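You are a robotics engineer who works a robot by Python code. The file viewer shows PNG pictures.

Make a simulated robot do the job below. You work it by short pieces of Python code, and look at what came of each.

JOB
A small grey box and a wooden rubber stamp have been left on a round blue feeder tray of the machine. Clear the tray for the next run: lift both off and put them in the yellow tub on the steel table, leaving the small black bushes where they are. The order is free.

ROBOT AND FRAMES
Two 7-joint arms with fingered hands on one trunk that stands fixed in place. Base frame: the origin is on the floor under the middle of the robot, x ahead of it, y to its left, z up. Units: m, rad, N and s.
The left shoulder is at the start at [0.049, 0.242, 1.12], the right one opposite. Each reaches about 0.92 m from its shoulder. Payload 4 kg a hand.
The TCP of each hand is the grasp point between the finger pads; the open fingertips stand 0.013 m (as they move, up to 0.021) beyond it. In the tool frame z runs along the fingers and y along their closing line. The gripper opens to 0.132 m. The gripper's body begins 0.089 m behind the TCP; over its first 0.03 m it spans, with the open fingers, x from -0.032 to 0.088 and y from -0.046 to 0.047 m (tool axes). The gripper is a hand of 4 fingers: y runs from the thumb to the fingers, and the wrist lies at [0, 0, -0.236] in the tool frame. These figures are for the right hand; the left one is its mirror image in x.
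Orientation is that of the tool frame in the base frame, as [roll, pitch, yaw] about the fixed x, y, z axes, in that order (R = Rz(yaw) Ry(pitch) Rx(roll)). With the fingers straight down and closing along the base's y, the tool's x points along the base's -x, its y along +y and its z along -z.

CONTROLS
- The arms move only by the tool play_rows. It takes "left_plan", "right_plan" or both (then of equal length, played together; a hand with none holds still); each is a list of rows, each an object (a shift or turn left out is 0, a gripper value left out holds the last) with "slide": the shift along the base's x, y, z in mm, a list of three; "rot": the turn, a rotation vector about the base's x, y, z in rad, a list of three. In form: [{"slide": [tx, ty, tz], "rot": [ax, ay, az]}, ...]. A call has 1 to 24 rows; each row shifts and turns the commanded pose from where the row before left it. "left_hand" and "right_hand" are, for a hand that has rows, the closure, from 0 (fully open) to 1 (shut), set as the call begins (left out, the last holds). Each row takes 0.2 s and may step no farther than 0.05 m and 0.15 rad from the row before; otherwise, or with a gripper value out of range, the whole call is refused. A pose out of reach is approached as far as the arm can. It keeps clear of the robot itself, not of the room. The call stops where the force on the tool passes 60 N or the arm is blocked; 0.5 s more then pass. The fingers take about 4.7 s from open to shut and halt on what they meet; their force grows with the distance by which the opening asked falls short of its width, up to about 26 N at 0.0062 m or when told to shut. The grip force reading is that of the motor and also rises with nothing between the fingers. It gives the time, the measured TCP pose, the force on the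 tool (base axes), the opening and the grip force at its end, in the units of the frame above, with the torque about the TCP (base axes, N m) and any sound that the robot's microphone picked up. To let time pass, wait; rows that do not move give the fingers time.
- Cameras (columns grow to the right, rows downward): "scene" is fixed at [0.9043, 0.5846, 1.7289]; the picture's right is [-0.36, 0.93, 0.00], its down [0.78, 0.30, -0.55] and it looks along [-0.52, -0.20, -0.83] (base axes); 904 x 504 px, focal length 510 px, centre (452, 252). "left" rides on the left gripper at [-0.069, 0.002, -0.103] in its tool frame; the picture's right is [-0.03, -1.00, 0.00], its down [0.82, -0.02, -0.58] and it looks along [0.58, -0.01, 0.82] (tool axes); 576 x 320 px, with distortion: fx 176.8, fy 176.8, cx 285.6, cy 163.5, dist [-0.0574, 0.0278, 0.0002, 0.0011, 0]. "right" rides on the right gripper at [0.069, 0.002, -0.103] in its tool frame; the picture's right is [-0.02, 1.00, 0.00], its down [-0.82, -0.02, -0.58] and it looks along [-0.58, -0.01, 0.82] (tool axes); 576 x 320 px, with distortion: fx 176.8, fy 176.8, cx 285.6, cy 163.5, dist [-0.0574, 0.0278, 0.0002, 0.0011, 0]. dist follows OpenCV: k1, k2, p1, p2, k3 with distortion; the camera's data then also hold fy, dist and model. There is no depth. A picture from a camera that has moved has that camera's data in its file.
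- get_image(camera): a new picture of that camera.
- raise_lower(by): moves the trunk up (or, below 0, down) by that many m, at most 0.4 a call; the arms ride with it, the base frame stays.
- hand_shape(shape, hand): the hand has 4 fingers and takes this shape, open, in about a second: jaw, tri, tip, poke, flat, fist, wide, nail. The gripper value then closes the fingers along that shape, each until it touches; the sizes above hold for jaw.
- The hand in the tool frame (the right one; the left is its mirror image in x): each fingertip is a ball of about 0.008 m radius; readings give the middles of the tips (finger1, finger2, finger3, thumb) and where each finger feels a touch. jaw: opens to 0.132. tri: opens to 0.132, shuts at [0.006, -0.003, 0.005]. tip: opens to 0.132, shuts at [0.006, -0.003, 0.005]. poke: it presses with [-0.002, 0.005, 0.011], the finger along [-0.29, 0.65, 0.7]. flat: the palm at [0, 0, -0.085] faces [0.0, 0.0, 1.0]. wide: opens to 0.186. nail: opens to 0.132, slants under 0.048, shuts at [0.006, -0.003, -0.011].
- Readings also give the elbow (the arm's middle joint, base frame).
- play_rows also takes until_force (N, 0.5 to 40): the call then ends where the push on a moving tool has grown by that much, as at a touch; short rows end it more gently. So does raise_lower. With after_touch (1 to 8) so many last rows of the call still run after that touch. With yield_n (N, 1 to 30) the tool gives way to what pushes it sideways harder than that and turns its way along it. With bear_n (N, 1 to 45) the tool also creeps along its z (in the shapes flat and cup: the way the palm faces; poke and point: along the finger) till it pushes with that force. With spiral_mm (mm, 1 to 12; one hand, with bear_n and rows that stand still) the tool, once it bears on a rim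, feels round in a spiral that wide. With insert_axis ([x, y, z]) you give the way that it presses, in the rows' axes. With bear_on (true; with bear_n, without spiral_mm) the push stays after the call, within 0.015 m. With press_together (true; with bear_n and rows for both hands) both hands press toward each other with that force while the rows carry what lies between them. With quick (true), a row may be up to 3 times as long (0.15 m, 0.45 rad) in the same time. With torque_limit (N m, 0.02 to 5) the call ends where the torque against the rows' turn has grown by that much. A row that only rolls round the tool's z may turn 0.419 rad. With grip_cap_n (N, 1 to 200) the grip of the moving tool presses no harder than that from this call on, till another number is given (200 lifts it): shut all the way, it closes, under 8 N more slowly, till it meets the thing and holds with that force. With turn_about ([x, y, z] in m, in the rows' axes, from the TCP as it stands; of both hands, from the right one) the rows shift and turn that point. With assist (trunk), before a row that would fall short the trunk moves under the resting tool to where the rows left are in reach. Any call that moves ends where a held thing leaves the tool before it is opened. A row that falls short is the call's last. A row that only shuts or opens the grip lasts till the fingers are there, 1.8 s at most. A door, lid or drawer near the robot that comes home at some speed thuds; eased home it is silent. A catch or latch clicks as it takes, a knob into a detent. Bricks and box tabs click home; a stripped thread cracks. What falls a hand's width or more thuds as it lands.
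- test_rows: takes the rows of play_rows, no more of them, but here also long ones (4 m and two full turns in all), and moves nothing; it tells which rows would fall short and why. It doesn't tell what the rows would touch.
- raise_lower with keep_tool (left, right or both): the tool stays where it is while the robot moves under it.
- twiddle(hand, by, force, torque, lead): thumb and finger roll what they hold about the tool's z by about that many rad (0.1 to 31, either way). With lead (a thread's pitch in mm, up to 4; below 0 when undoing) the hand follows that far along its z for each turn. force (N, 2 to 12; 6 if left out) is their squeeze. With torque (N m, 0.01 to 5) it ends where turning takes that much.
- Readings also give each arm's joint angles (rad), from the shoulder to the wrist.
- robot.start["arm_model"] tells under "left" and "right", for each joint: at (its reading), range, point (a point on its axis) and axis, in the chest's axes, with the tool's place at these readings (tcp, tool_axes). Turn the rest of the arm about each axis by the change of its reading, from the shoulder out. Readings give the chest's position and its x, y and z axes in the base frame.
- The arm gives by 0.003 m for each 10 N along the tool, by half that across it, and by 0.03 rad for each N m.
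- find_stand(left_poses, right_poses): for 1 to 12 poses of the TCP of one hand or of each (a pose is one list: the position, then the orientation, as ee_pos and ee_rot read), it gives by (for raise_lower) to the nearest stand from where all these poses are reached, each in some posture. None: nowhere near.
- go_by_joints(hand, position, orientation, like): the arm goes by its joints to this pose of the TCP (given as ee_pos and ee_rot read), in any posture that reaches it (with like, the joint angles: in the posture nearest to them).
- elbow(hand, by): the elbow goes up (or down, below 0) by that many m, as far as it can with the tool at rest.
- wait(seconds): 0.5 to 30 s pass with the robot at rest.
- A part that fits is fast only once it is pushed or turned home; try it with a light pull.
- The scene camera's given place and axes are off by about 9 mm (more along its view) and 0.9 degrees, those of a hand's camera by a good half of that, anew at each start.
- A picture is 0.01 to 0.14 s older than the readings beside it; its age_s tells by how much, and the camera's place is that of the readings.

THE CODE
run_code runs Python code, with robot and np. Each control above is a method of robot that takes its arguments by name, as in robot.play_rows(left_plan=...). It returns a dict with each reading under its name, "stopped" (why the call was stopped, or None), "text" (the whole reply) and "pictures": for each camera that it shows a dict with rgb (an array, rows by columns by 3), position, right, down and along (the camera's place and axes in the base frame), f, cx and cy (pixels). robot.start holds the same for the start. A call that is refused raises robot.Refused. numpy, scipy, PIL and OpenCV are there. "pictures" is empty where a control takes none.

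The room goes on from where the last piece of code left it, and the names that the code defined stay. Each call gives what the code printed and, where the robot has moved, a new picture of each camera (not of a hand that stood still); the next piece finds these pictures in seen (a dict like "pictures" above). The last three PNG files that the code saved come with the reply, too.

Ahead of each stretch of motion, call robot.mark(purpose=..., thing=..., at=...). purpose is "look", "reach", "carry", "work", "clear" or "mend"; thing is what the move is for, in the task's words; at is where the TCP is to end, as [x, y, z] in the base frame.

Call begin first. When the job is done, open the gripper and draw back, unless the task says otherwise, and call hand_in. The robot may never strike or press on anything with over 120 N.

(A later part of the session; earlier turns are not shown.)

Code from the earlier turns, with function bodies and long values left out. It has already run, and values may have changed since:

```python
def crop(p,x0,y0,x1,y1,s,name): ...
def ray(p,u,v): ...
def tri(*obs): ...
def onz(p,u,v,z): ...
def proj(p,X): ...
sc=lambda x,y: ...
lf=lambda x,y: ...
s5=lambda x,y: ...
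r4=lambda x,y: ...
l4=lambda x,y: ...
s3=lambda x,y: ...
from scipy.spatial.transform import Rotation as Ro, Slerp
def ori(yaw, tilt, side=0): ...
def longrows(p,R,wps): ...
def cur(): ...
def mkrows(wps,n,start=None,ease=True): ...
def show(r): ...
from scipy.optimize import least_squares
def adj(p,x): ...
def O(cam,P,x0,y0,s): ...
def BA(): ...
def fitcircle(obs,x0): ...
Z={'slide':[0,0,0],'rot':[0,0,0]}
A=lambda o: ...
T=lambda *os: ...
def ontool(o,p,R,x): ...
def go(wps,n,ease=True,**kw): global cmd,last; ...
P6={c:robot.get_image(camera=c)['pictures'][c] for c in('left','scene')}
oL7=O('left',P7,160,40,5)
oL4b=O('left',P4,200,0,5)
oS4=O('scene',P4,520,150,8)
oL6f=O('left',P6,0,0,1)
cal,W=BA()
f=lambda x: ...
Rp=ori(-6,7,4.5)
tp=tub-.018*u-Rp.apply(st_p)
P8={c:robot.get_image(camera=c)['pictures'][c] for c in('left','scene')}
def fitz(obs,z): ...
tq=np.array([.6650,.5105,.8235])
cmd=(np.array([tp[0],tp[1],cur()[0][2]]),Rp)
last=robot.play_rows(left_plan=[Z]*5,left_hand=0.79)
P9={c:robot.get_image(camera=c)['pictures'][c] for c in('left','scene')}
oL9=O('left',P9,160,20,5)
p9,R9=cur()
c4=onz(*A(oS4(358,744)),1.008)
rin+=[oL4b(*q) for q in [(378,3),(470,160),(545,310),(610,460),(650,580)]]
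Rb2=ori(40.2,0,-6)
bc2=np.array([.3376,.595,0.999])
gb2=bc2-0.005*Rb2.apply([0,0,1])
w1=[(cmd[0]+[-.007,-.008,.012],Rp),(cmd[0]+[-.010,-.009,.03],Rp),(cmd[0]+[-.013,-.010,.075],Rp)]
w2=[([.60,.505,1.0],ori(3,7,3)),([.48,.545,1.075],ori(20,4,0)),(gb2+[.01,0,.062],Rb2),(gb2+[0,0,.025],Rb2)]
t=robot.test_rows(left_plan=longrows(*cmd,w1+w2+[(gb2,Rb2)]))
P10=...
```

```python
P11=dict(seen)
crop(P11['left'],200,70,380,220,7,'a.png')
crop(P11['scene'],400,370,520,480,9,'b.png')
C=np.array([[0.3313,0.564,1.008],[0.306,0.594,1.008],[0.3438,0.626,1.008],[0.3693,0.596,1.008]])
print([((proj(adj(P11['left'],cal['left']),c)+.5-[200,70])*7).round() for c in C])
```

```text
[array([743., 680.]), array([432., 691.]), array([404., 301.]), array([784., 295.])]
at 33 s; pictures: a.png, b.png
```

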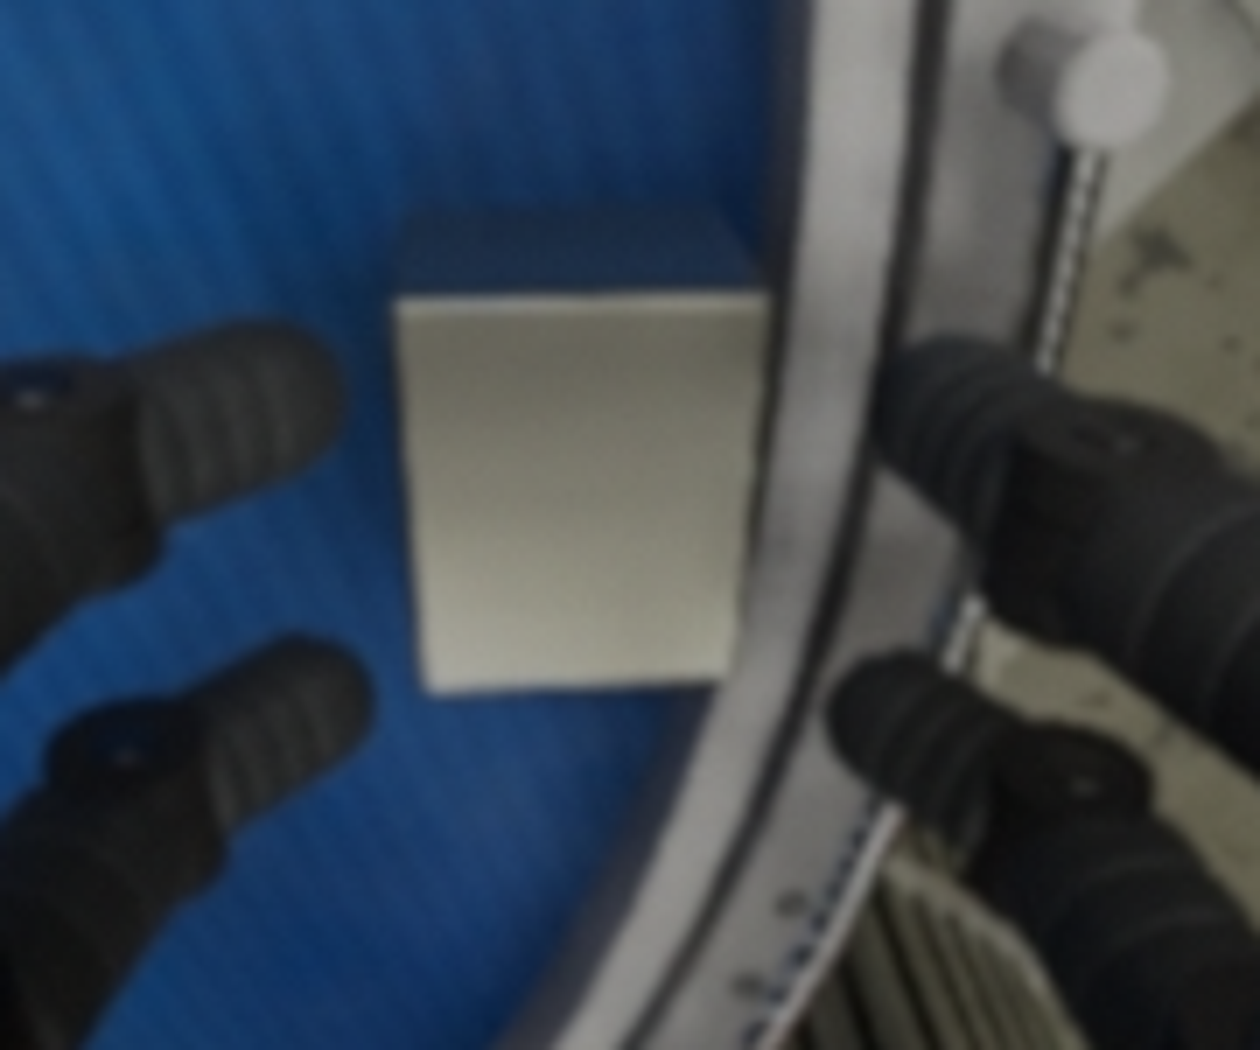

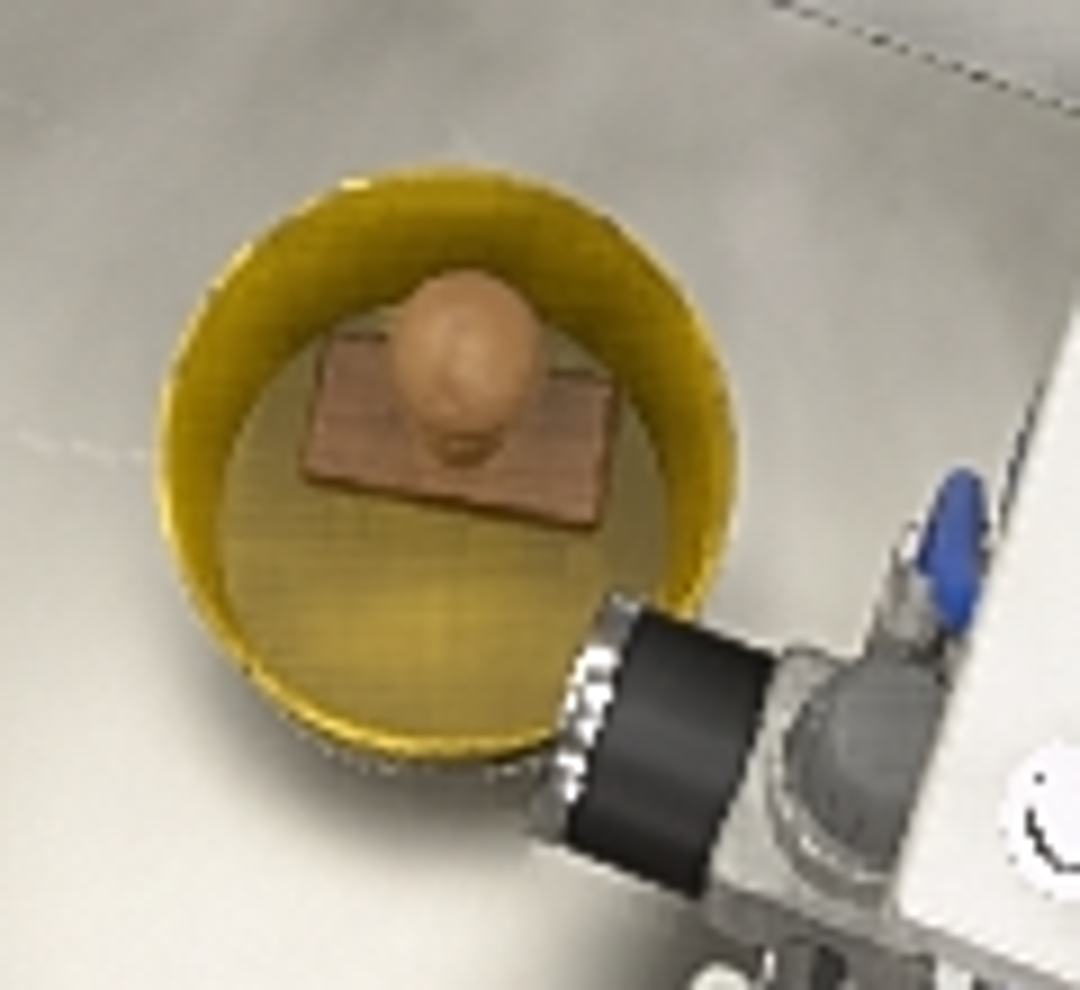

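```python
gb2=gb2+.0015*np.array([-.645,.764,0])+[0,0,-.001]
robot.mark(purpose='mend',thing='small grey box',at=gb2.tolist())
go([(gb2+[0,0,.015],Rb2),(gb2,Rb2)],7,until_force=3)
P12={c:robot.get_image(camera=c)['pictures'][c] for c in('left','scene')}
crop(P12['left'],200,70,380,220,6,'a.png')
crop(P12['scene'],520,170,640,280,8,'b.png')
```

```text
time_s: 34.7
left_ee_pos: [0.3363, 0.5971, 1.0054]
left_ee_rot: [-3.033, 0.0, -2.443]
left_ft_force: [-0.3, 1.2, 0.1]
left_ft_torque: [-0.02, 0.01, -0.05]
left_width: 0.0484
left_gripper_force: 0.1
left_shape: jaw
left_fingertips: [[-0.0184, 0.0329, 0.0049], [0.0181, 0.0333, 0.0059], [0.0178, -0.0328, 0.0047], [-0.0191, -0.0329, 0.0059]]
left_touch: [-, -, [0.0195, -0.0461, 0.0], -]
left_joint angles: [0.602, 2.079, -0.586, 1.772, -1.051, 1.391, -0.976]
left_elbow: [-0.0027, 0.5614, 1.2684]
left joints allow a turn about the tool's z of: [2.094, -4.363]
trunk travel left (down, up): [-0.346, 0.409]
chest position: [0.0306, 0.0011, 1.1194]
chest axes: [[0.9935, -0.0001, -0.1136], [0.0, 1.0, -0.0002], [0.1136, 0.0002, 0.9935]]
stopped in row 7 (left hand): the force on the tool changed by as much as was asked; the commanded pose now lies on the row's line, as far along as the tool got
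stopped stopped in row 7 (left hand): the force on the tool changed by as much as was asked; the commanded pose now lies on the row's line, as far along as the tool got
at 35 s; pictures: scene, left, a.png, b.png
```

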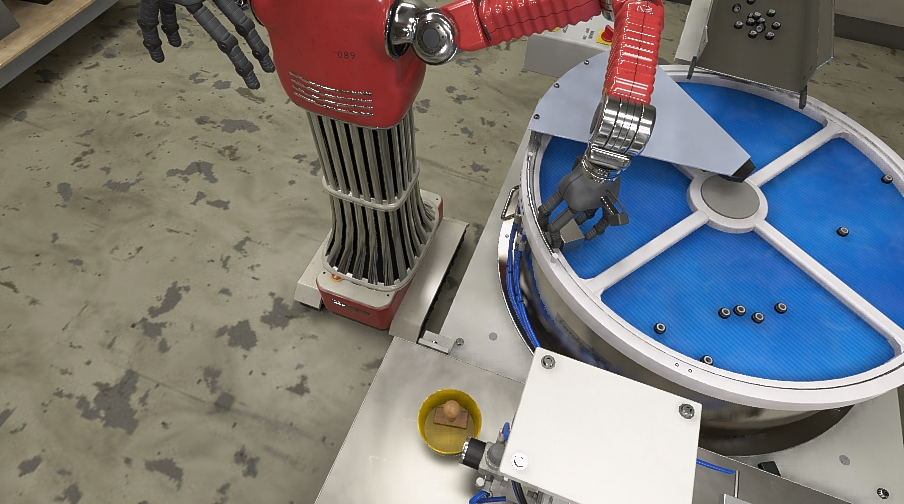

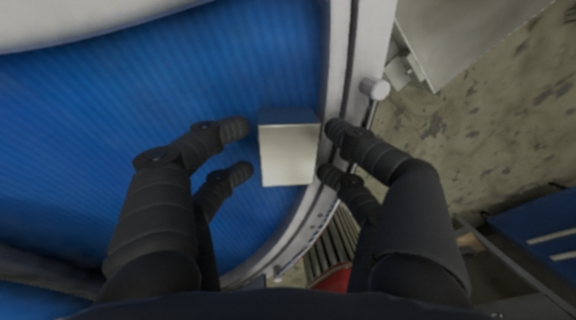

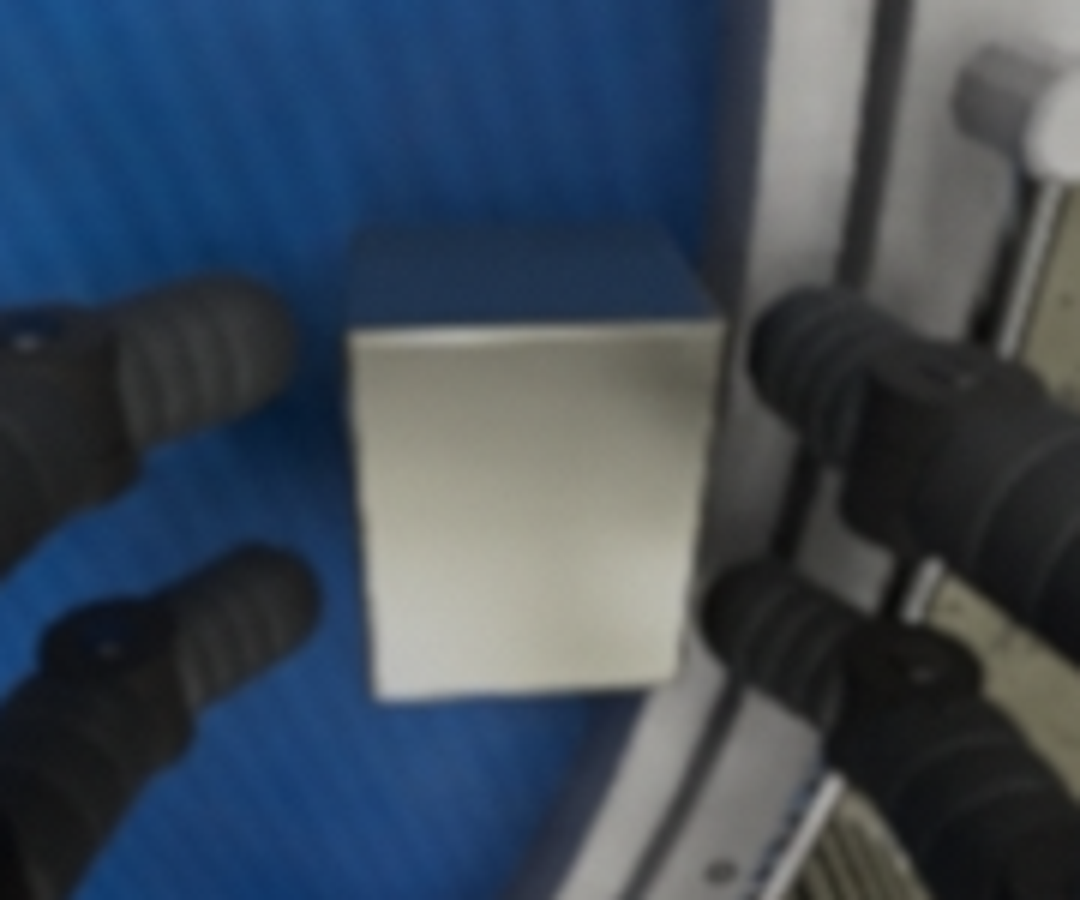

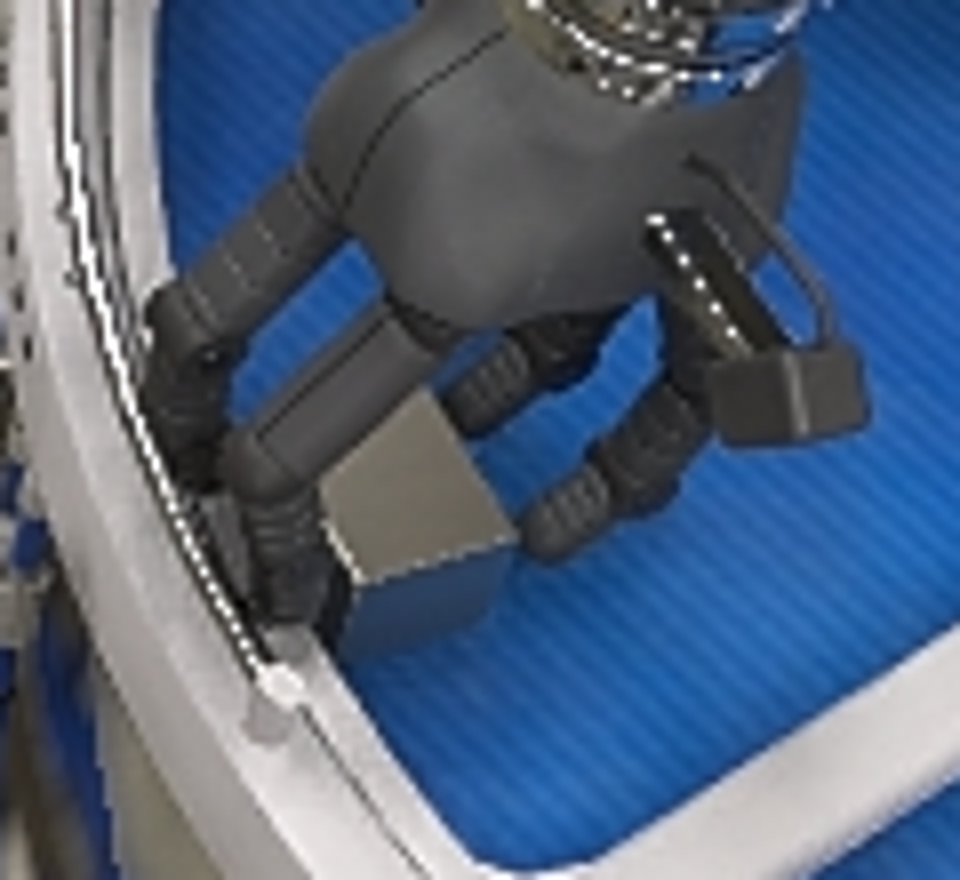

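```python
last=robot.play_rows(left_plan=[Z,Z]+[{'slide':[0,0,-1.2]}]*3,left_hand=0.68,until_force=3);show(last)
last=robot.play_rows(left_plan=[Z]*4,left_hand=1.0,grip_cap_n=8);show(last)
cmd=cur()
P13={c:robot.get_image(camera=c)['pictures'][c] for c in('left','scene')}
crop(P13['left'],200,70,380,220,6,'a.png')
```

```text
time_s: 36.5
left_ee_pos: [0.3374, 0.5949, 1.0062]
left_ee_rot: [-3.033, -0.001, -2.441]
left_ft_force: [-0.1, 0.7, 2.4]
left_ft_torque: [-0.06, 0.0, 0.02]
left_width: 0.0414
left_gripper_force: 0.1
left_shape: jaw
left_fingertips: [[-0.0179, 0.0296, 0.0042], [0.0181, 0.0293, 0.0047], [0.0183, -0.0284, 0.0044], [-0.0191, -0.0287, 0.0049]]
left_touch: [-, -, [0.0184, -0.0288, 0.0153], -]
left_joint angles: [0.604, 2.079, -0.586, 1.775, -1.051, 1.388, -0.972]
left_elbow: [-0.0027, 0.5614, 1.2684]
left joints allow a turn about the tool's z of: [2.094, -4.363]
trunk travel left (down, up): [-0.346, 0.409]
chest position: [0.0307, 0.001, 1.1194]
chest axes: [[0.9935, 0.0, -0.1137], [0.0, 1.0, 0.0], [0.1137, 0.0, 0.9935]]
stopped in row 5 (left hand): the force on the tool changed by as much as was asked; the commanded pose now lies on the row's line, as far along as the tool got
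stopped stopped in row 5 (left hand): the force on the tool changed by as much as was asked; the commanded pose now lies on the row's line, as far along as the tool got
time_s: 38.1
left_ee_pos: [0.3375, 0.5954, 1.0062]
left_ee_rot: [-3.036, -0.002, -2.444]
left_ft_force: [-0.7, -0.5, 1.0]
left_mean force: [0.38, -0.47, 1.64]
left_ft_torque: [-0.04, -0.02, -0.01]
left_width: 0.0351
left_gripper_force: 8.1
left_shape: jaw
left_fingertips: [[-0.0182, 0.026, 0.0053], [0.0177, 0.0253, 0.0046], [0.0178, -0.0261, 0.0047], [-0.0191, -0.0248, 0.0049]]
left_touch: [[-0.0192, 0.0214, 0.006], [0.0182, 0.0202, 0.0059], [0.018, -0.0212, 0.0058], [-0.0176, -0.0201, 0.0049]]
left_joint angles: [0.6, 2.077, -0.585, 1.773, -1.051, 1.389, -0.974]
left_elbow: [-0.001, 0.5623, 1.2704]
left joints allow a turn about the tool's z of: [2.094, -4.363]
trunk travel left (down, up): [-0.346, 0.409]
chest position: [0.0307, 0.0009, 1.1195]
chest axes: [[0.9935, 0.0, -0.1137], [0.0, 1.0, 0.0], [0.1137, 0.0, 0.9935]]
stopped None
at 38 s; pictures: scene, left, a.png
```

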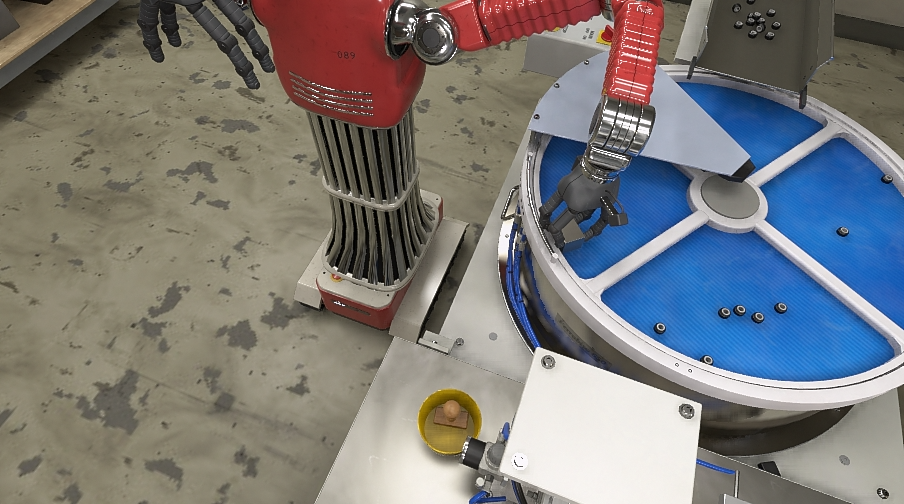

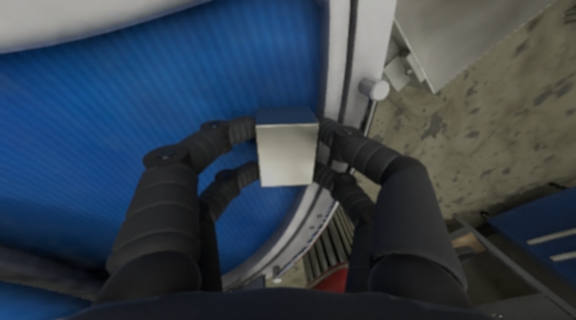

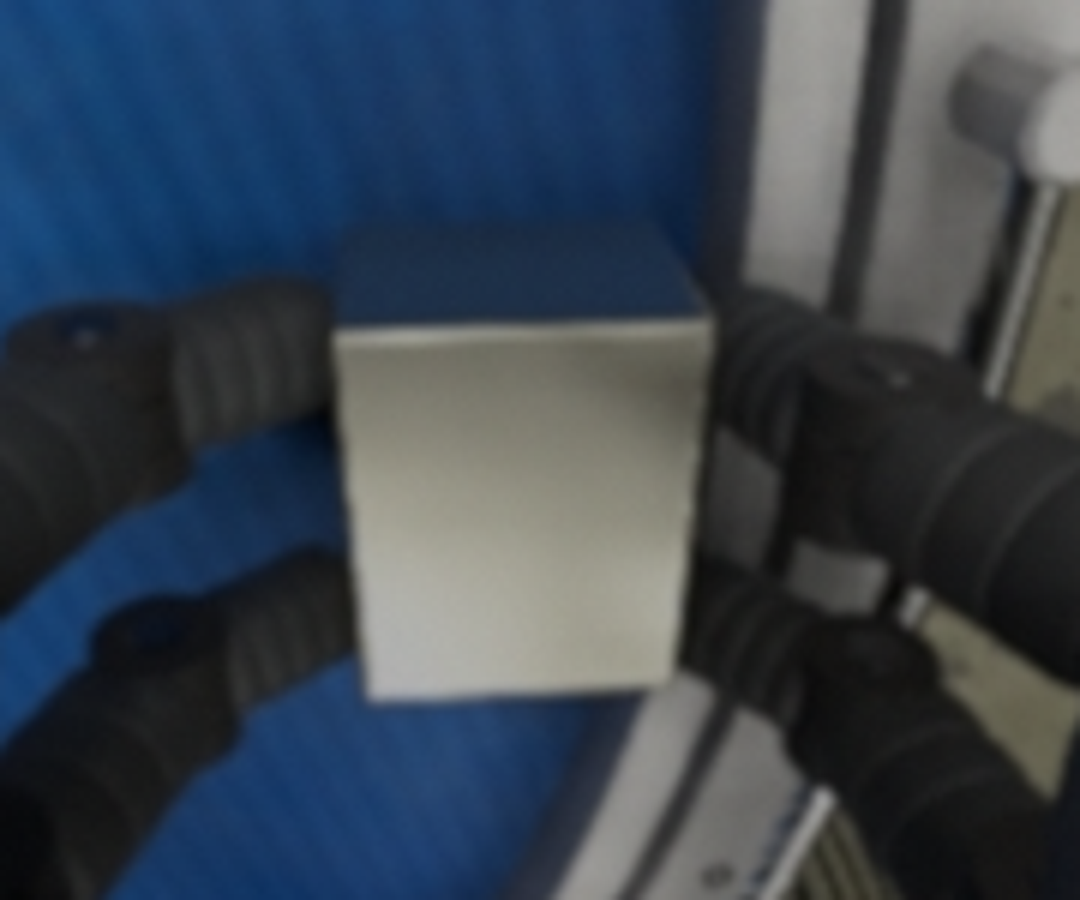

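```python
p13,R13=cur()
robot.mark(purpose='carry',thing='small grey box',at=[.69,.51,.83])
go([(cmd[0]+[-.002,.002,.02],cmd[1]),(cmd[0]+[-.001,.002,.052],cmd[1])],6)
P14={c:robot.get_image(camera=c)['pictures'][c] for c in('left','scene')}
crop(P14['left'],200,70,380,220,6,'a.png')
crop(P14['scene'],520,150,640,260,8,'b.png')
```

```text
time_s: 39.7
left_ee_pos: [0.3356, 0.5981, 1.0568]
left_ee_rot: [-3.036, 0.0, -2.443]
left_ft_force: [0.7, 0.6, -1.9]
left_ft_torque: [0.01, 0.02, 0.01]
left_width: 0.0351
left_gripper_force: 8.3
left_shape: jaw
left_fingertips: [[-0.0182, 0.026, 0.0053], [0.0177, 0.0253, 0.0046], [0.0178, -0.0261, 0.0047], [-0.0191, -0.0248, 0.0049]]
left_touch: [[-0.0192, 0.0213, 0.0055], [0.0183, 0.0206, 0.0054], [0.0194, -0.0203, 0.0038], [-0.0181, -0.02, 0.0049]]
left_joint angles: [0.578, 2.11, -0.468, 1.703, -1.002, 1.504, -0.991]
left_elbow: [-0.0032, 0.5537, 1.2819]
left joints allow a turn about the tool's z of: [2.094, -4.363]
trunk travel left (down, up): [-0.346, 0.409]
chest position: [0.0308, 0.0011, 1.1194]
chest axes: [[0.9935, 0.0, -0.1138], [0.0, 1.0, -0.0001], [0.1138, 0.0001, 0.9935]]
stopped None
at 40 s; pictures: scene, left, a.png, b.png
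```

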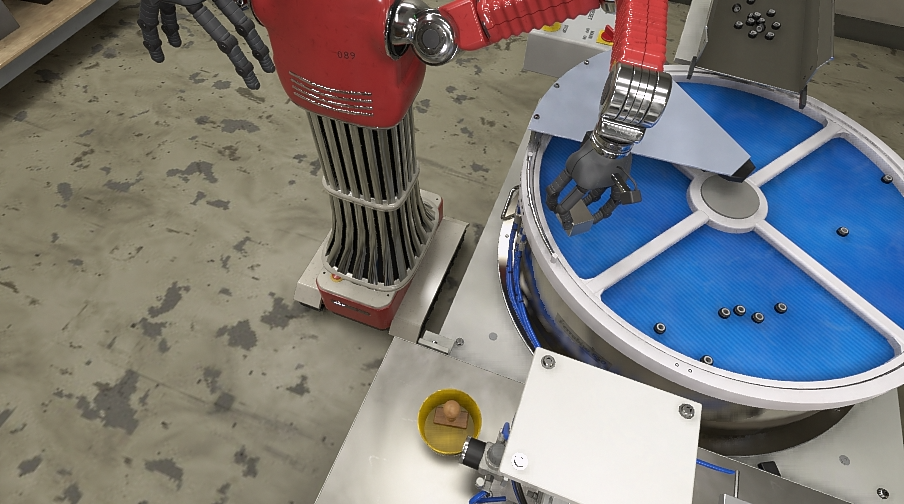

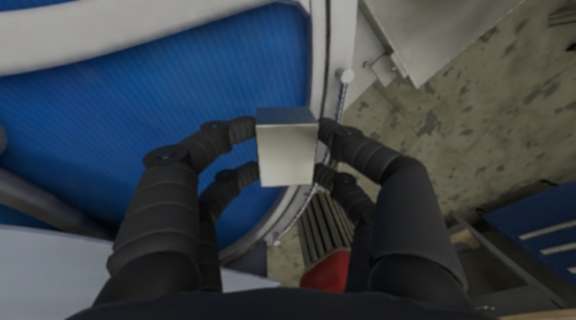

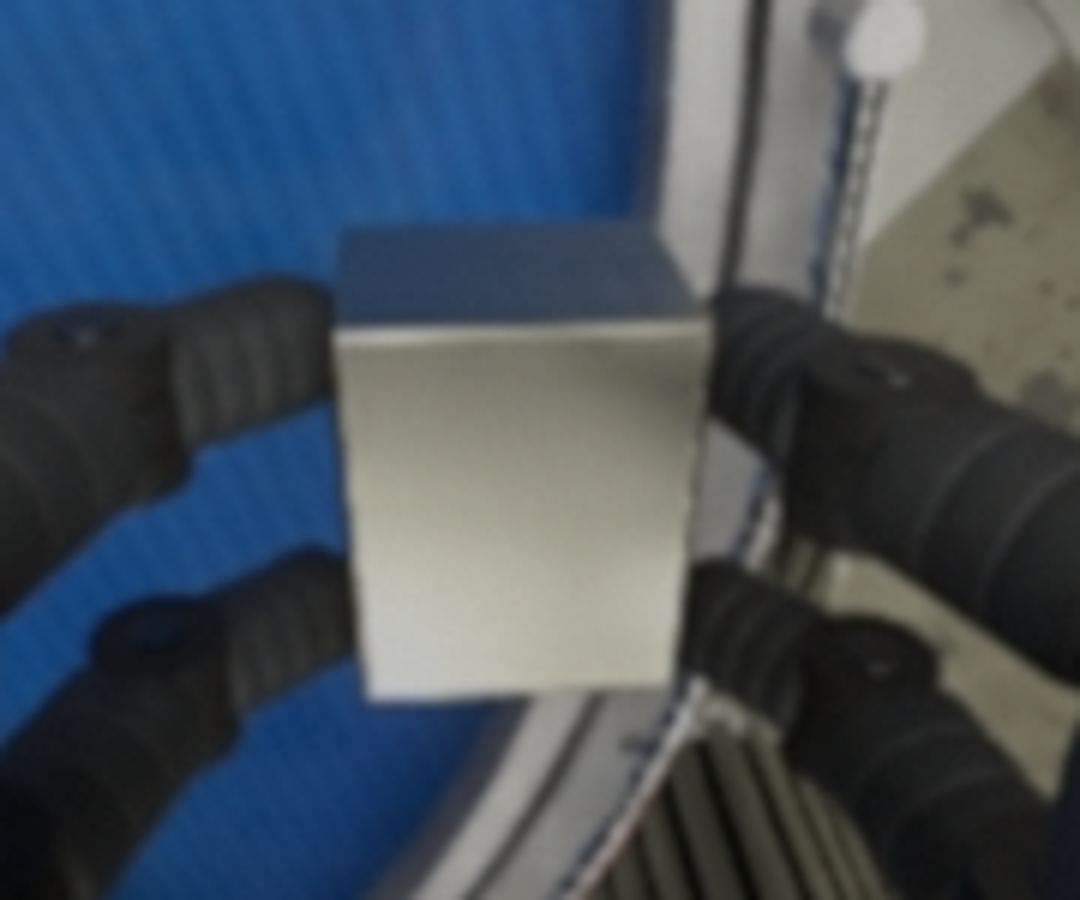

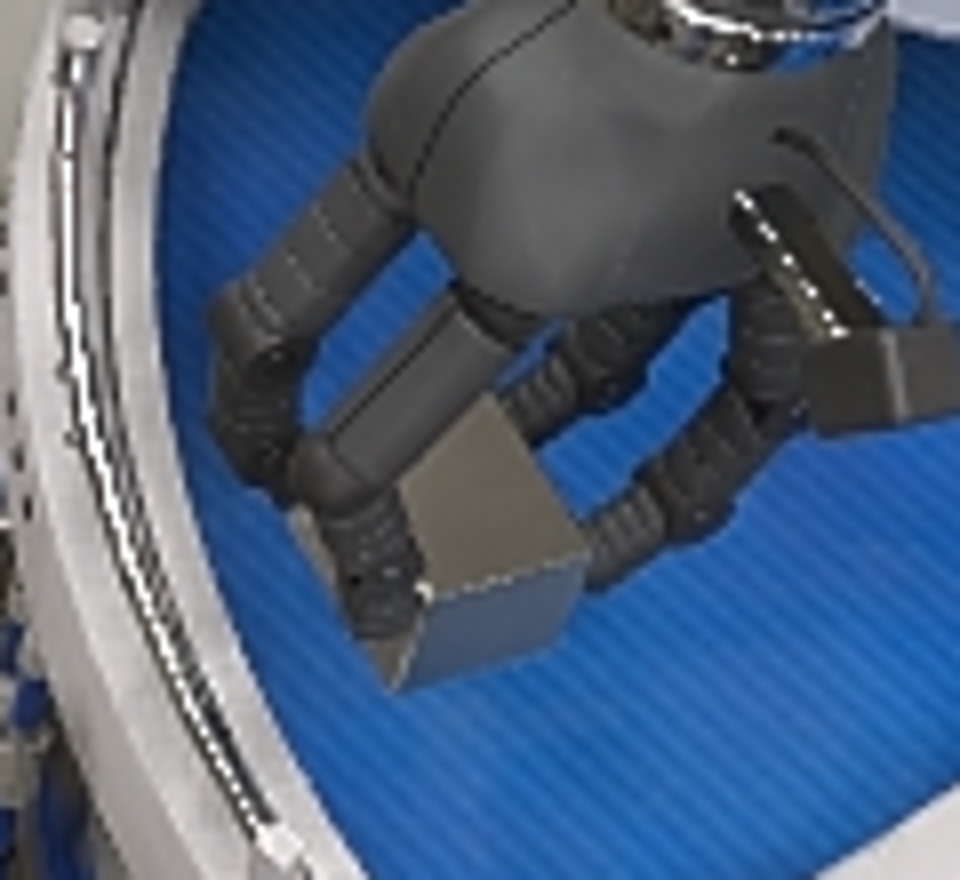

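```python
oL10=O('left',P10,160,20,5);oS11=O('scene',P11,400,370,9);oL14=O('left',P14,200,70,6)
print('rim',fitz([oL10(*q) for q in [(650,131),(921,420),(373,410),(645,692),(840,215),(465,615)]],.8232),fitz([oS11(*q) for q in [(450,164),(157,470),(742,470),(440,757),(235,255),(660,255)]],.8232))
print('floor',fitz([oL10(*q) for q in [(660,209),(835,390),(482,385),(785,262),(535,258)]],.7717))
print('knob',T(oL10(654,535),oS11(467,345)),onz(*A(oL10(654,535)),.835),onz(*A(oS11(467,345)),.835))
print('edge',[onz(*A(o),.786) for o in (oL10(536,460),oL10(772,392),oS11(603,528),oS11(302,478))])
p14,R14=cur()
top=np.array([R14.inv().apply(onz(*A(oL14(*q)),1.009+p14[2]-p13[2])-p14) for q in [(333,328),(713,318),(672,690),(366,702)]]);print(top.round(4))
for t_ in (0,4,6,8,10,12):
    Q=ori(18,t_,0)
    w=[([.45,.55,1.07],ori(30,4,-3)),([.62,.505,1.0],Q),([.68,.507,.9],Q),([.69,.51,.833],Q)]
    print(t_,robot.test_rows(left_plan=mkrows(w,24,start=cmd))['text'])
```

```text
rim (array([0.671 , 0.5025, 0.0563]), np.float64(0.0005)) (array([0.6724, 0.5052, 0.0569]), np.float64(0.0003))
floor (array([0.6718, 0.5028, 0.0457]), np.float64(0.0003))
knob (array([0.6519, 0.5011, 0.8222]), [0.0, 0.0]) [0.6554 0.5    0.835 ] [0.6554 0.5022 0.835 ]
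edge [array([0.6629, 0.5327, 0.786 ]), array([0.6753, 0.4736, 0.786 ]), array([0.6661, 0.5365, 0.786 ]), array([0.6789, 0.4765, 0.786 ])]
[[-0.0244  0.0193 -0.0049]
 [-0.025  -0.0199 -0.0007]
 [ 0.0267 -0.0212 -0.0006]
 [ 0.0265  0.0187 -0.0048]]
0 left hand would fall short: row 18, 19, 20, 21, 23 (row 18: joint 1, 2 at its end (1 is at the shoulder); short by 0.019 m and 0.0 rad; the last pose is in reach with the trunk moved by -0.05 m; with assist the robot looks for a place from which the rows are in reach)
left fingertips at the last pose, as now bent (base frame): [[0.698, 0.542, 0.827], [0.664, 0.53, 0.827], [0.68, 0.481, 0.826], [0.715, 0.494, 0.827]]
4 left hand would fall short: row 19, 20, 21, 22 (row 19: joint 1, 2 at its end (1 is at the shoulder); short by 0.005 m and 0.0 rad; another posture of the arm reaches the last pose; with assist the robot looks for a place from which the rows are in reach)
left fingertips at the last pose, as now bent (base frame): [[0.698, 0.542, 0.828], [0.665, 0.53, 0.825], [0.681, 0.481, 0.825], [0.715, 0.494, 0.828]]
6 left hand would fall short: row 21, 22 (row 21: joint 1, 2 at its end (1 is at the shoulder); short by 0.017 m and 0.0 rad; another posture of the arm reaches the last pose; with assist the robot looks for a place from which the rows are in reach)
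left fingertips at the last pose, as now bent (base frame): [[0.699, 0.542, 0.829], [0.665, 0.53, 0.825], [0.681, 0.481, 0.825], [0.715, 0.494, 0.829]]
8 left hand would fall short: row 22 (row 22: joint 1, 2 at its end (1 is at the shoulder); short by 0.013 m and 0.0 rad; another posture of the arm reaches the last pose; with assist the robot looks for a place from which the rows are in reach)
left fingertips at the last pose, as now bent (base frame): [[0.699, 0.542, 0.829], [0.665, 0.53, 0.824], [0.681, 0.481, 0.824], [0.715, 0.494, 0.829]]
10 every row is in reach
left fingertips at the last pose, as now bent (base frame): [[0.699, 0.542, 0.83], [0.665, 0.53, 0.824], [0.681, 0.482, 0.823], [0.716, 0.494, 0.83]]
12 every row is in reach
left fingertips at the last pose, as now bent (base frame): [[0.699, 0.542, 0.831], [0.666, 0.53, 0.823], [0.682, 0.482, 0.823], [0.716, 0.494, 0.831]]
at 40 s; pictures: scene
```

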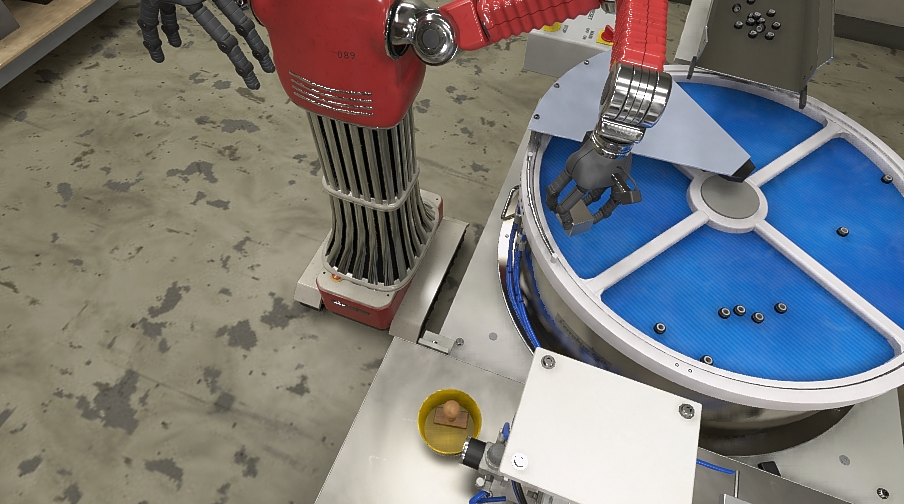

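```python
oL8f=O('left',P8,0,0,1)
print('dial',T(oL8f(66,46),oL10(170,147)))
def ony(o,y):
    o_,d=ray(*A(o));return (o_+d*(y-o_[1])/d[1])
bz=[oL8f(*q) for q in [(115,2),(143,45),(156,90),(140,122),(90,137),(20,132)]]+[oL10(*q) for q in [(245,30),(280,200),(265,310),(215,333),(140,285),(75,140)]]+[oL7(*q) for q in[(415,40),(385,195)]]
s=least_squares(lambda x:[np.linalg.norm(ony(o,x[1])-x[:3])-x[3] for o in bz],[.726,.546,.902,.021]);G=s.x;print(G.round(4),np.abs(s.fun).max())
def dg(X):
    r=np.hypot(X[...,0]-G[0],X[...,2]-G[2])-G[3];return np.hypot(np.maximum(r,0),np.maximum(G[1]-X[...,1],0))
sph=[]
for x in(-.018,.018):
    for ch in ([(.028,.005),(.043,-.012),(.051,-.045),(.036,-.089)],[(-.028,.005),(-.039,-.015),(-.054,-.046),(-.036,-.089)]):
        for a,b in zip(ch,ch[1:]):
            for t_ in np.linspace(0,1,6):sph.append([x,*(np.array(a)*(1-t_)+np.array(b)*t_),.0105])
sph+=[[x,y,z,0] for x in(-.035,.035) for y in(-.047,.047) for z in(-.089,-.11,-.13)]+[[x,y,z,0] for x in(-.06,-.088) for y in(-.012,.015) for z in(-.094,-.12)]+[[-.025,.019,-.005,0],[-.025,.023,.03,0]]
sph=np.array(sph)
tub=np.array([.6715,.5035,.7717])
def plc(yaw,u0,h0):
    a=np.radians(yaw);return tub+u0*np.array([np.cos(a),np.sin(a),0])-.002*np.array([-np.sin(a),np.cos(a),0])+[0,0,h0]
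for yaw in (15,22,28,34):
    Q=ori(yaw,11,0)
    print(yaw,[round(float((dg(plc(yaw,u0,h0)+Q.apply(sph[:,:3]))-sph[:,3]).min()),4) for u0,h0 in [(0,.15),(.012,.13),(.019,.115),(.0195,.097),(.0155,.083),(.0135,.06)]])
    w=[([.45,.55,1.07],ori(34,4,-3)),([.61,.495,1.0],Q),(plc(yaw,0,.15),Q),(plc(yaw,.019,.115),Q),(plc(yaw,.0135,.06),Q)]
    print(robot.test_rows(left_plan=mkrows(w,24,start=cmd))['text'].split('\n')[0])
```

```text
dial (array([0.7214, 0.5466, 0.8987]), [0.0002, 0.0002])
[0.7239 0.544  0.9005 0.0214] 0.004182720491138867
15 [0.0144, 0.0002, -0.0049, 0.0006, 0.0077, 0.0132]
every row is in reach
22 [0.0146, 0.0027, -0.0006, 0.0066, 0.0139, 0.0162]
every row is in reach
28 [0.0162, 0.0059, 0.003, 0.0113, 0.0193, 0.0154]
every row is in reach
34 [0.0188, 0.0097, 0.006, 0.0131, 0.0245, 0.0164]
every row is in reach
at 40 s; pictures: scene
```

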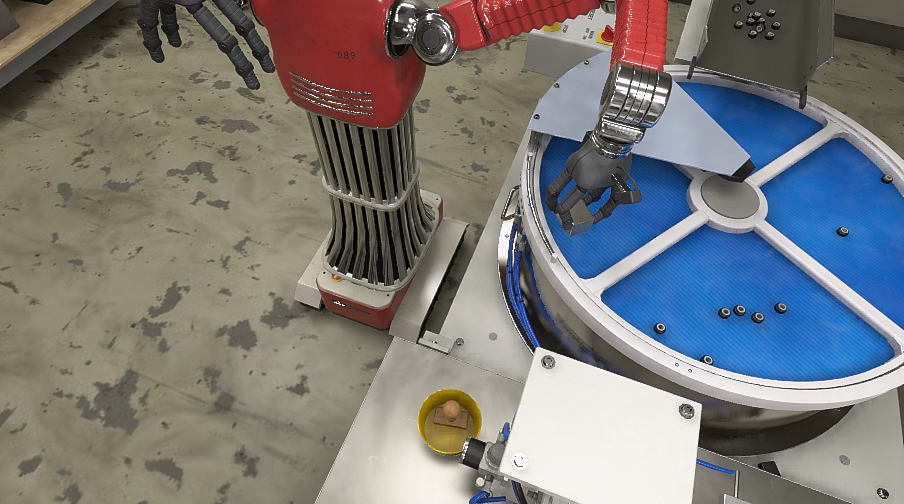

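```python
YW=24;Q=ori(YW,11,0);lat=np.array([-np.sin(np.radians(YW)),np.cos(np.radians(YW)),0])
w=[([.39,.572,1.08],ori(36,2,-5)),([.58,.50,1.03],ori(26,10,-1)),(plc(YW,0,.17)-.018*lat,Q),(plc(YW,.018,.12)-.012*lat,Q)]
rows=mkrows(w,18,start=cmd)
p_,R_=cmd;m=[]
for r_ in rows:
    p_=p_+np.array(r_['slide'])/1000;R_=Ro.from_rotvec(r_['rot'])*R_;m.append((dg(p_+R_.apply(sph[:,:3]))-sph[:,3]).min())
print(np.round(m,3))
t=robot.test_rows(left_plan=rows);print(t['text'])
if min(m)>.007 and 'every row' in t['text']:
    robot.mark(purpose='carry',thing='small grey box',at=plc(YW,.0135,.06).tolist())
    go(w,18)
    P15={c:robot.get_image(camera=c)['pictures'][c] for c in('left','scene')}
    crop(P15['left'],160,20,410,240,5,'a.png')
    crop(P15['scene'],390,340,550,504,7,'b.png')
```

```text
[ 0.354  0.348  0.337  0.321  0.295  0.266  0.238  0.209  0.181  0.15
  0.12   0.086  0.053  0.029  0.019  0.007  0.001 -0.   ]
every row is in reach
left fingertips at the last pose, as now bent (base frame): [[0.699, 0.531, 0.889], [0.667, 0.515, 0.882], [0.688, 0.469, 0.882], [0.721, 0.484, 0.889]]
at 40 s; pictures: scene
```

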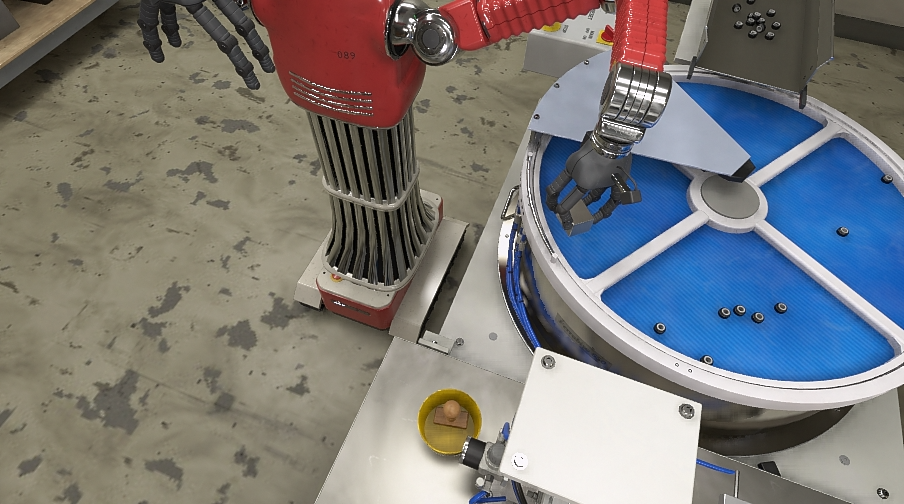

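```python
kn=np.array([.6552,.5008,.835])
Rbx=Ro.from_euler('x',-6,degrees=True);bcen=np.array([.001,.001,.0145]);bh=np.array([.025,.0195,.0175])
cor=bcen+Rbx.apply([[i*bh[0],j*bh[1],k*bh[2]] for i in(-1,1) for j in(-1,1) for k in(-1,0,1)])
def clr(p,Q):
    g=(dg(p+Q.apply(sph[:,:3]))-sph[:,3]).min()
    q=Rbx.inv().apply(Q.inv().apply(kn-p)-bcen);k=np.linalg.norm(np.maximum(np.abs(q)-bh,0))-.0157
    F=p+Q.apply(sph[:,:3]);k=min(k,(np.linalg.norm(F-kn,axis=1)-sph[:,3]-.0157).min())
    def wall(X):
        r=np.linalg.norm(X[:,:2]-tub[:2],axis=1);h=X[:,2]-tub[2]
        return np.where(h>.052,np.hypot(h-.052,np.maximum(.0525-r,0)),.044+h*.163-r)
    return g,k,min(wall(p+Q.apply(cor)).min(),(wall(F)-np.minimum(sph[:,3],.0095)).min())
for yaw in (24,32):
    Q=ori(yaw,11,0);print(yaw)
    for h0 in (.14,.125,.115,.105,.097,.09,.083,.075,.06):
        best=max(((min(g-.004,k,w_),x,y,g,k,w_) for x in np.arange(.672,.70,.001) for y in np.arange(.494,.52,.001) for g,k,w_ in [clr(np.array([x,y,tub[2]+h0]),Q)]))
        print(h0,np.round(best[1:],4))
```

```text
24
0.14 [0.672  0.494  0.0203 0.0261 0.0531]
0.125 [0.672  0.494  0.0197 0.0115 0.0394]
0.115 [0.681  0.52   0.0079 0.0031 0.0343]
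0.105 [0.687  0.52   0.0056 0.0025 0.0243]
0.097 [0.69   0.52   0.0085 0.0036 0.0163]
0.09 [0.692  0.52   0.0084 0.0041 0.0093]
0.083 [0.696  0.52   0.0065 0.0063 0.0023]
0.075 [ 0.692   0.509   0.0125 -0.0032 -0.0032]
0.06 [ 0.691   0.509   0.0142 -0.0049 -0.0046]
32
0.14 [0.672  0.494  0.024  0.0267 0.0529]
0.125 [0.672  0.494  0.0235 0.012  0.0392]
0.115 [0.683  0.52   0.0098 0.005  0.0344]
0.105 [0.688  0.52   0.0081 0.0036 0.0243]
0.097 [0.692  0.52   0.0098 0.0054 0.0163]
0.09 [0.696  0.52   0.0109 0.0073 0.0093]
0.083 [0.699  0.52   0.01   0.0085 0.0023]
0.075 [ 0.691   0.513   0.0199 -0.0033 -0.0036]
0.06 [ 0.691   0.511   0.014  -0.0053 -0.0055]
at 40 s; pictures: none, as the robot has not moved
```

```python
Q=ori(30,11,0);H=lambda x,y,h:np.array([x,y,tub[2]+h])
w=[([.39,.572,1.08],ori(37,2,-5)),([.58,.505,1.03],ori(31,10,-1)),(H(.655,.498,.175),Q),(H(.678,.505,.128),Q)]
w3=[(H(.684,.511,.116),Q),(H(.691,.515,.099),Q),(H(.692,.514,.087),Q)]
print([np.round(clr(*x),4) for x in w[2:]+w3])
t=robot.test_rows(left_plan=mkrows(w+w3+[(H(.686,.509,.06),Q)],24,start=cmd));print(t['text'])
if 'every row' in t['text']:
    robot.mark(purpose='carry',thing='small grey box',at=H(.686,.509,.061).tolist())
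    go(w,17)
    if not last['stopped']:
        go(w3,6)
    P15={c:robot.get_image(camera=c)['pictures'][c] for c in('left','scene')}
    crop(P15['left'],160,40,410,260,5,'a.png')
    crop(P15['scene'],390,340,550,504,7,'b.png')
```

```text
[array([0.0384, 0.0619, 0.0859]), array([0.0125, 0.0132, 0.0482]), array([0.0084, 0.004 , 0.0356]), array([0.0084, 0.0025, 0.0183]), array([0.014 , 0.0006, 0.0063])]
every row is in reach
left fingertips at the last pose, as now bent (base frame): [[0.688, 0.542, 0.829], [0.658, 0.524, 0.822], [0.684, 0.48, 0.822], [0.715, 0.499, 0.829]]
time_s: 43.5
left_ee_pos: [0.6783, 0.5074, 0.8983]
left_ee_rot: [3.138, 0.193, -2.615]
left_ft_force: [0.0, 0.9, -0.5]
left_ft_torque: [0.02, 0.0, -0.01]
left_width: 0.0351
left_gripper_force: 8.3
left_shape: jaw
left_fingertips: [[-0.0182, 0.026, 0.0053], [0.0177, 0.0253, 0.0046], [0.0178, -0.0261, 0.0047], [-0.0191, -0.0248, 0.0049]]
left_touch: [[-0.0181, 0.0207, 0.006], [0.0182, 0.0199, 0.0054], [0.0191, -0.0202, 0.0038], [-0.0181, -0.0203, 0.0056]]
left_joint angles: [-1.014, 2.496, 0.501, 0.927, -0.876, 1.066, -1.059]
left_elbow: [0.3255, 0.4429, 1.2206]
left joints allow a turn about the tool's z of: [1.92, -4.014]
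trunk travel left (down, up): [-0.346, 0.409]
chest position: [0.0313, 0.0011, 1.1194]
chest axes: [[0.9934, 0.0, -0.1143], [0.0, 1.0, -0.0001], [0.1143, 0.0001, 0.9934]]
stopped None
time_s: 45.1
left_ee_pos: [0.6911, 0.5144, 0.858]
left_ee_rot: [3.138, 0.193, -2.615]
left_ft_force: [-0.3, -0.3, -0.7]
left_ft_torque: [-0.03, -0.01, 0.0]
left_width: 0.0351
left_gripper_force: 8.1
left_shape: jaw
left_fingertips: [[-0.0182, 0.026, 0.0053], [0.0177, 0.0253, 0.0046], [0.0178, -0.0261, 0.0047], [-0.0191, -0.0248, 0.0049]]
left_touch: [[-0.0191, 0.0211, 0.0057], [0.0183, 0.0203, 0.0061], [0.0189, -0.0201, 0.0035], [-0.0188, -0.0203, 0.0047]]
left_joint angles: [-1.155, 2.529, 0.538, 0.78, -0.834, 1.047, -1.127]
left_elbow: [0.3425, 0.4333, 1.1842]
left joints allow a turn about the tool's z of: [1.745, -4.189]
trunk travel left (down, up): [-0.346, 0.409]
chest position: [0.0312, 0.001, 1.1194]
chest axes: [[0.9935, 0.0, -0.1142], [0.0, 1.0, -0.0001], [0.1142, 0.0001, 0.9935]]
stopped None
at 45 s; pictures: scene, left, a.png, b.png
```

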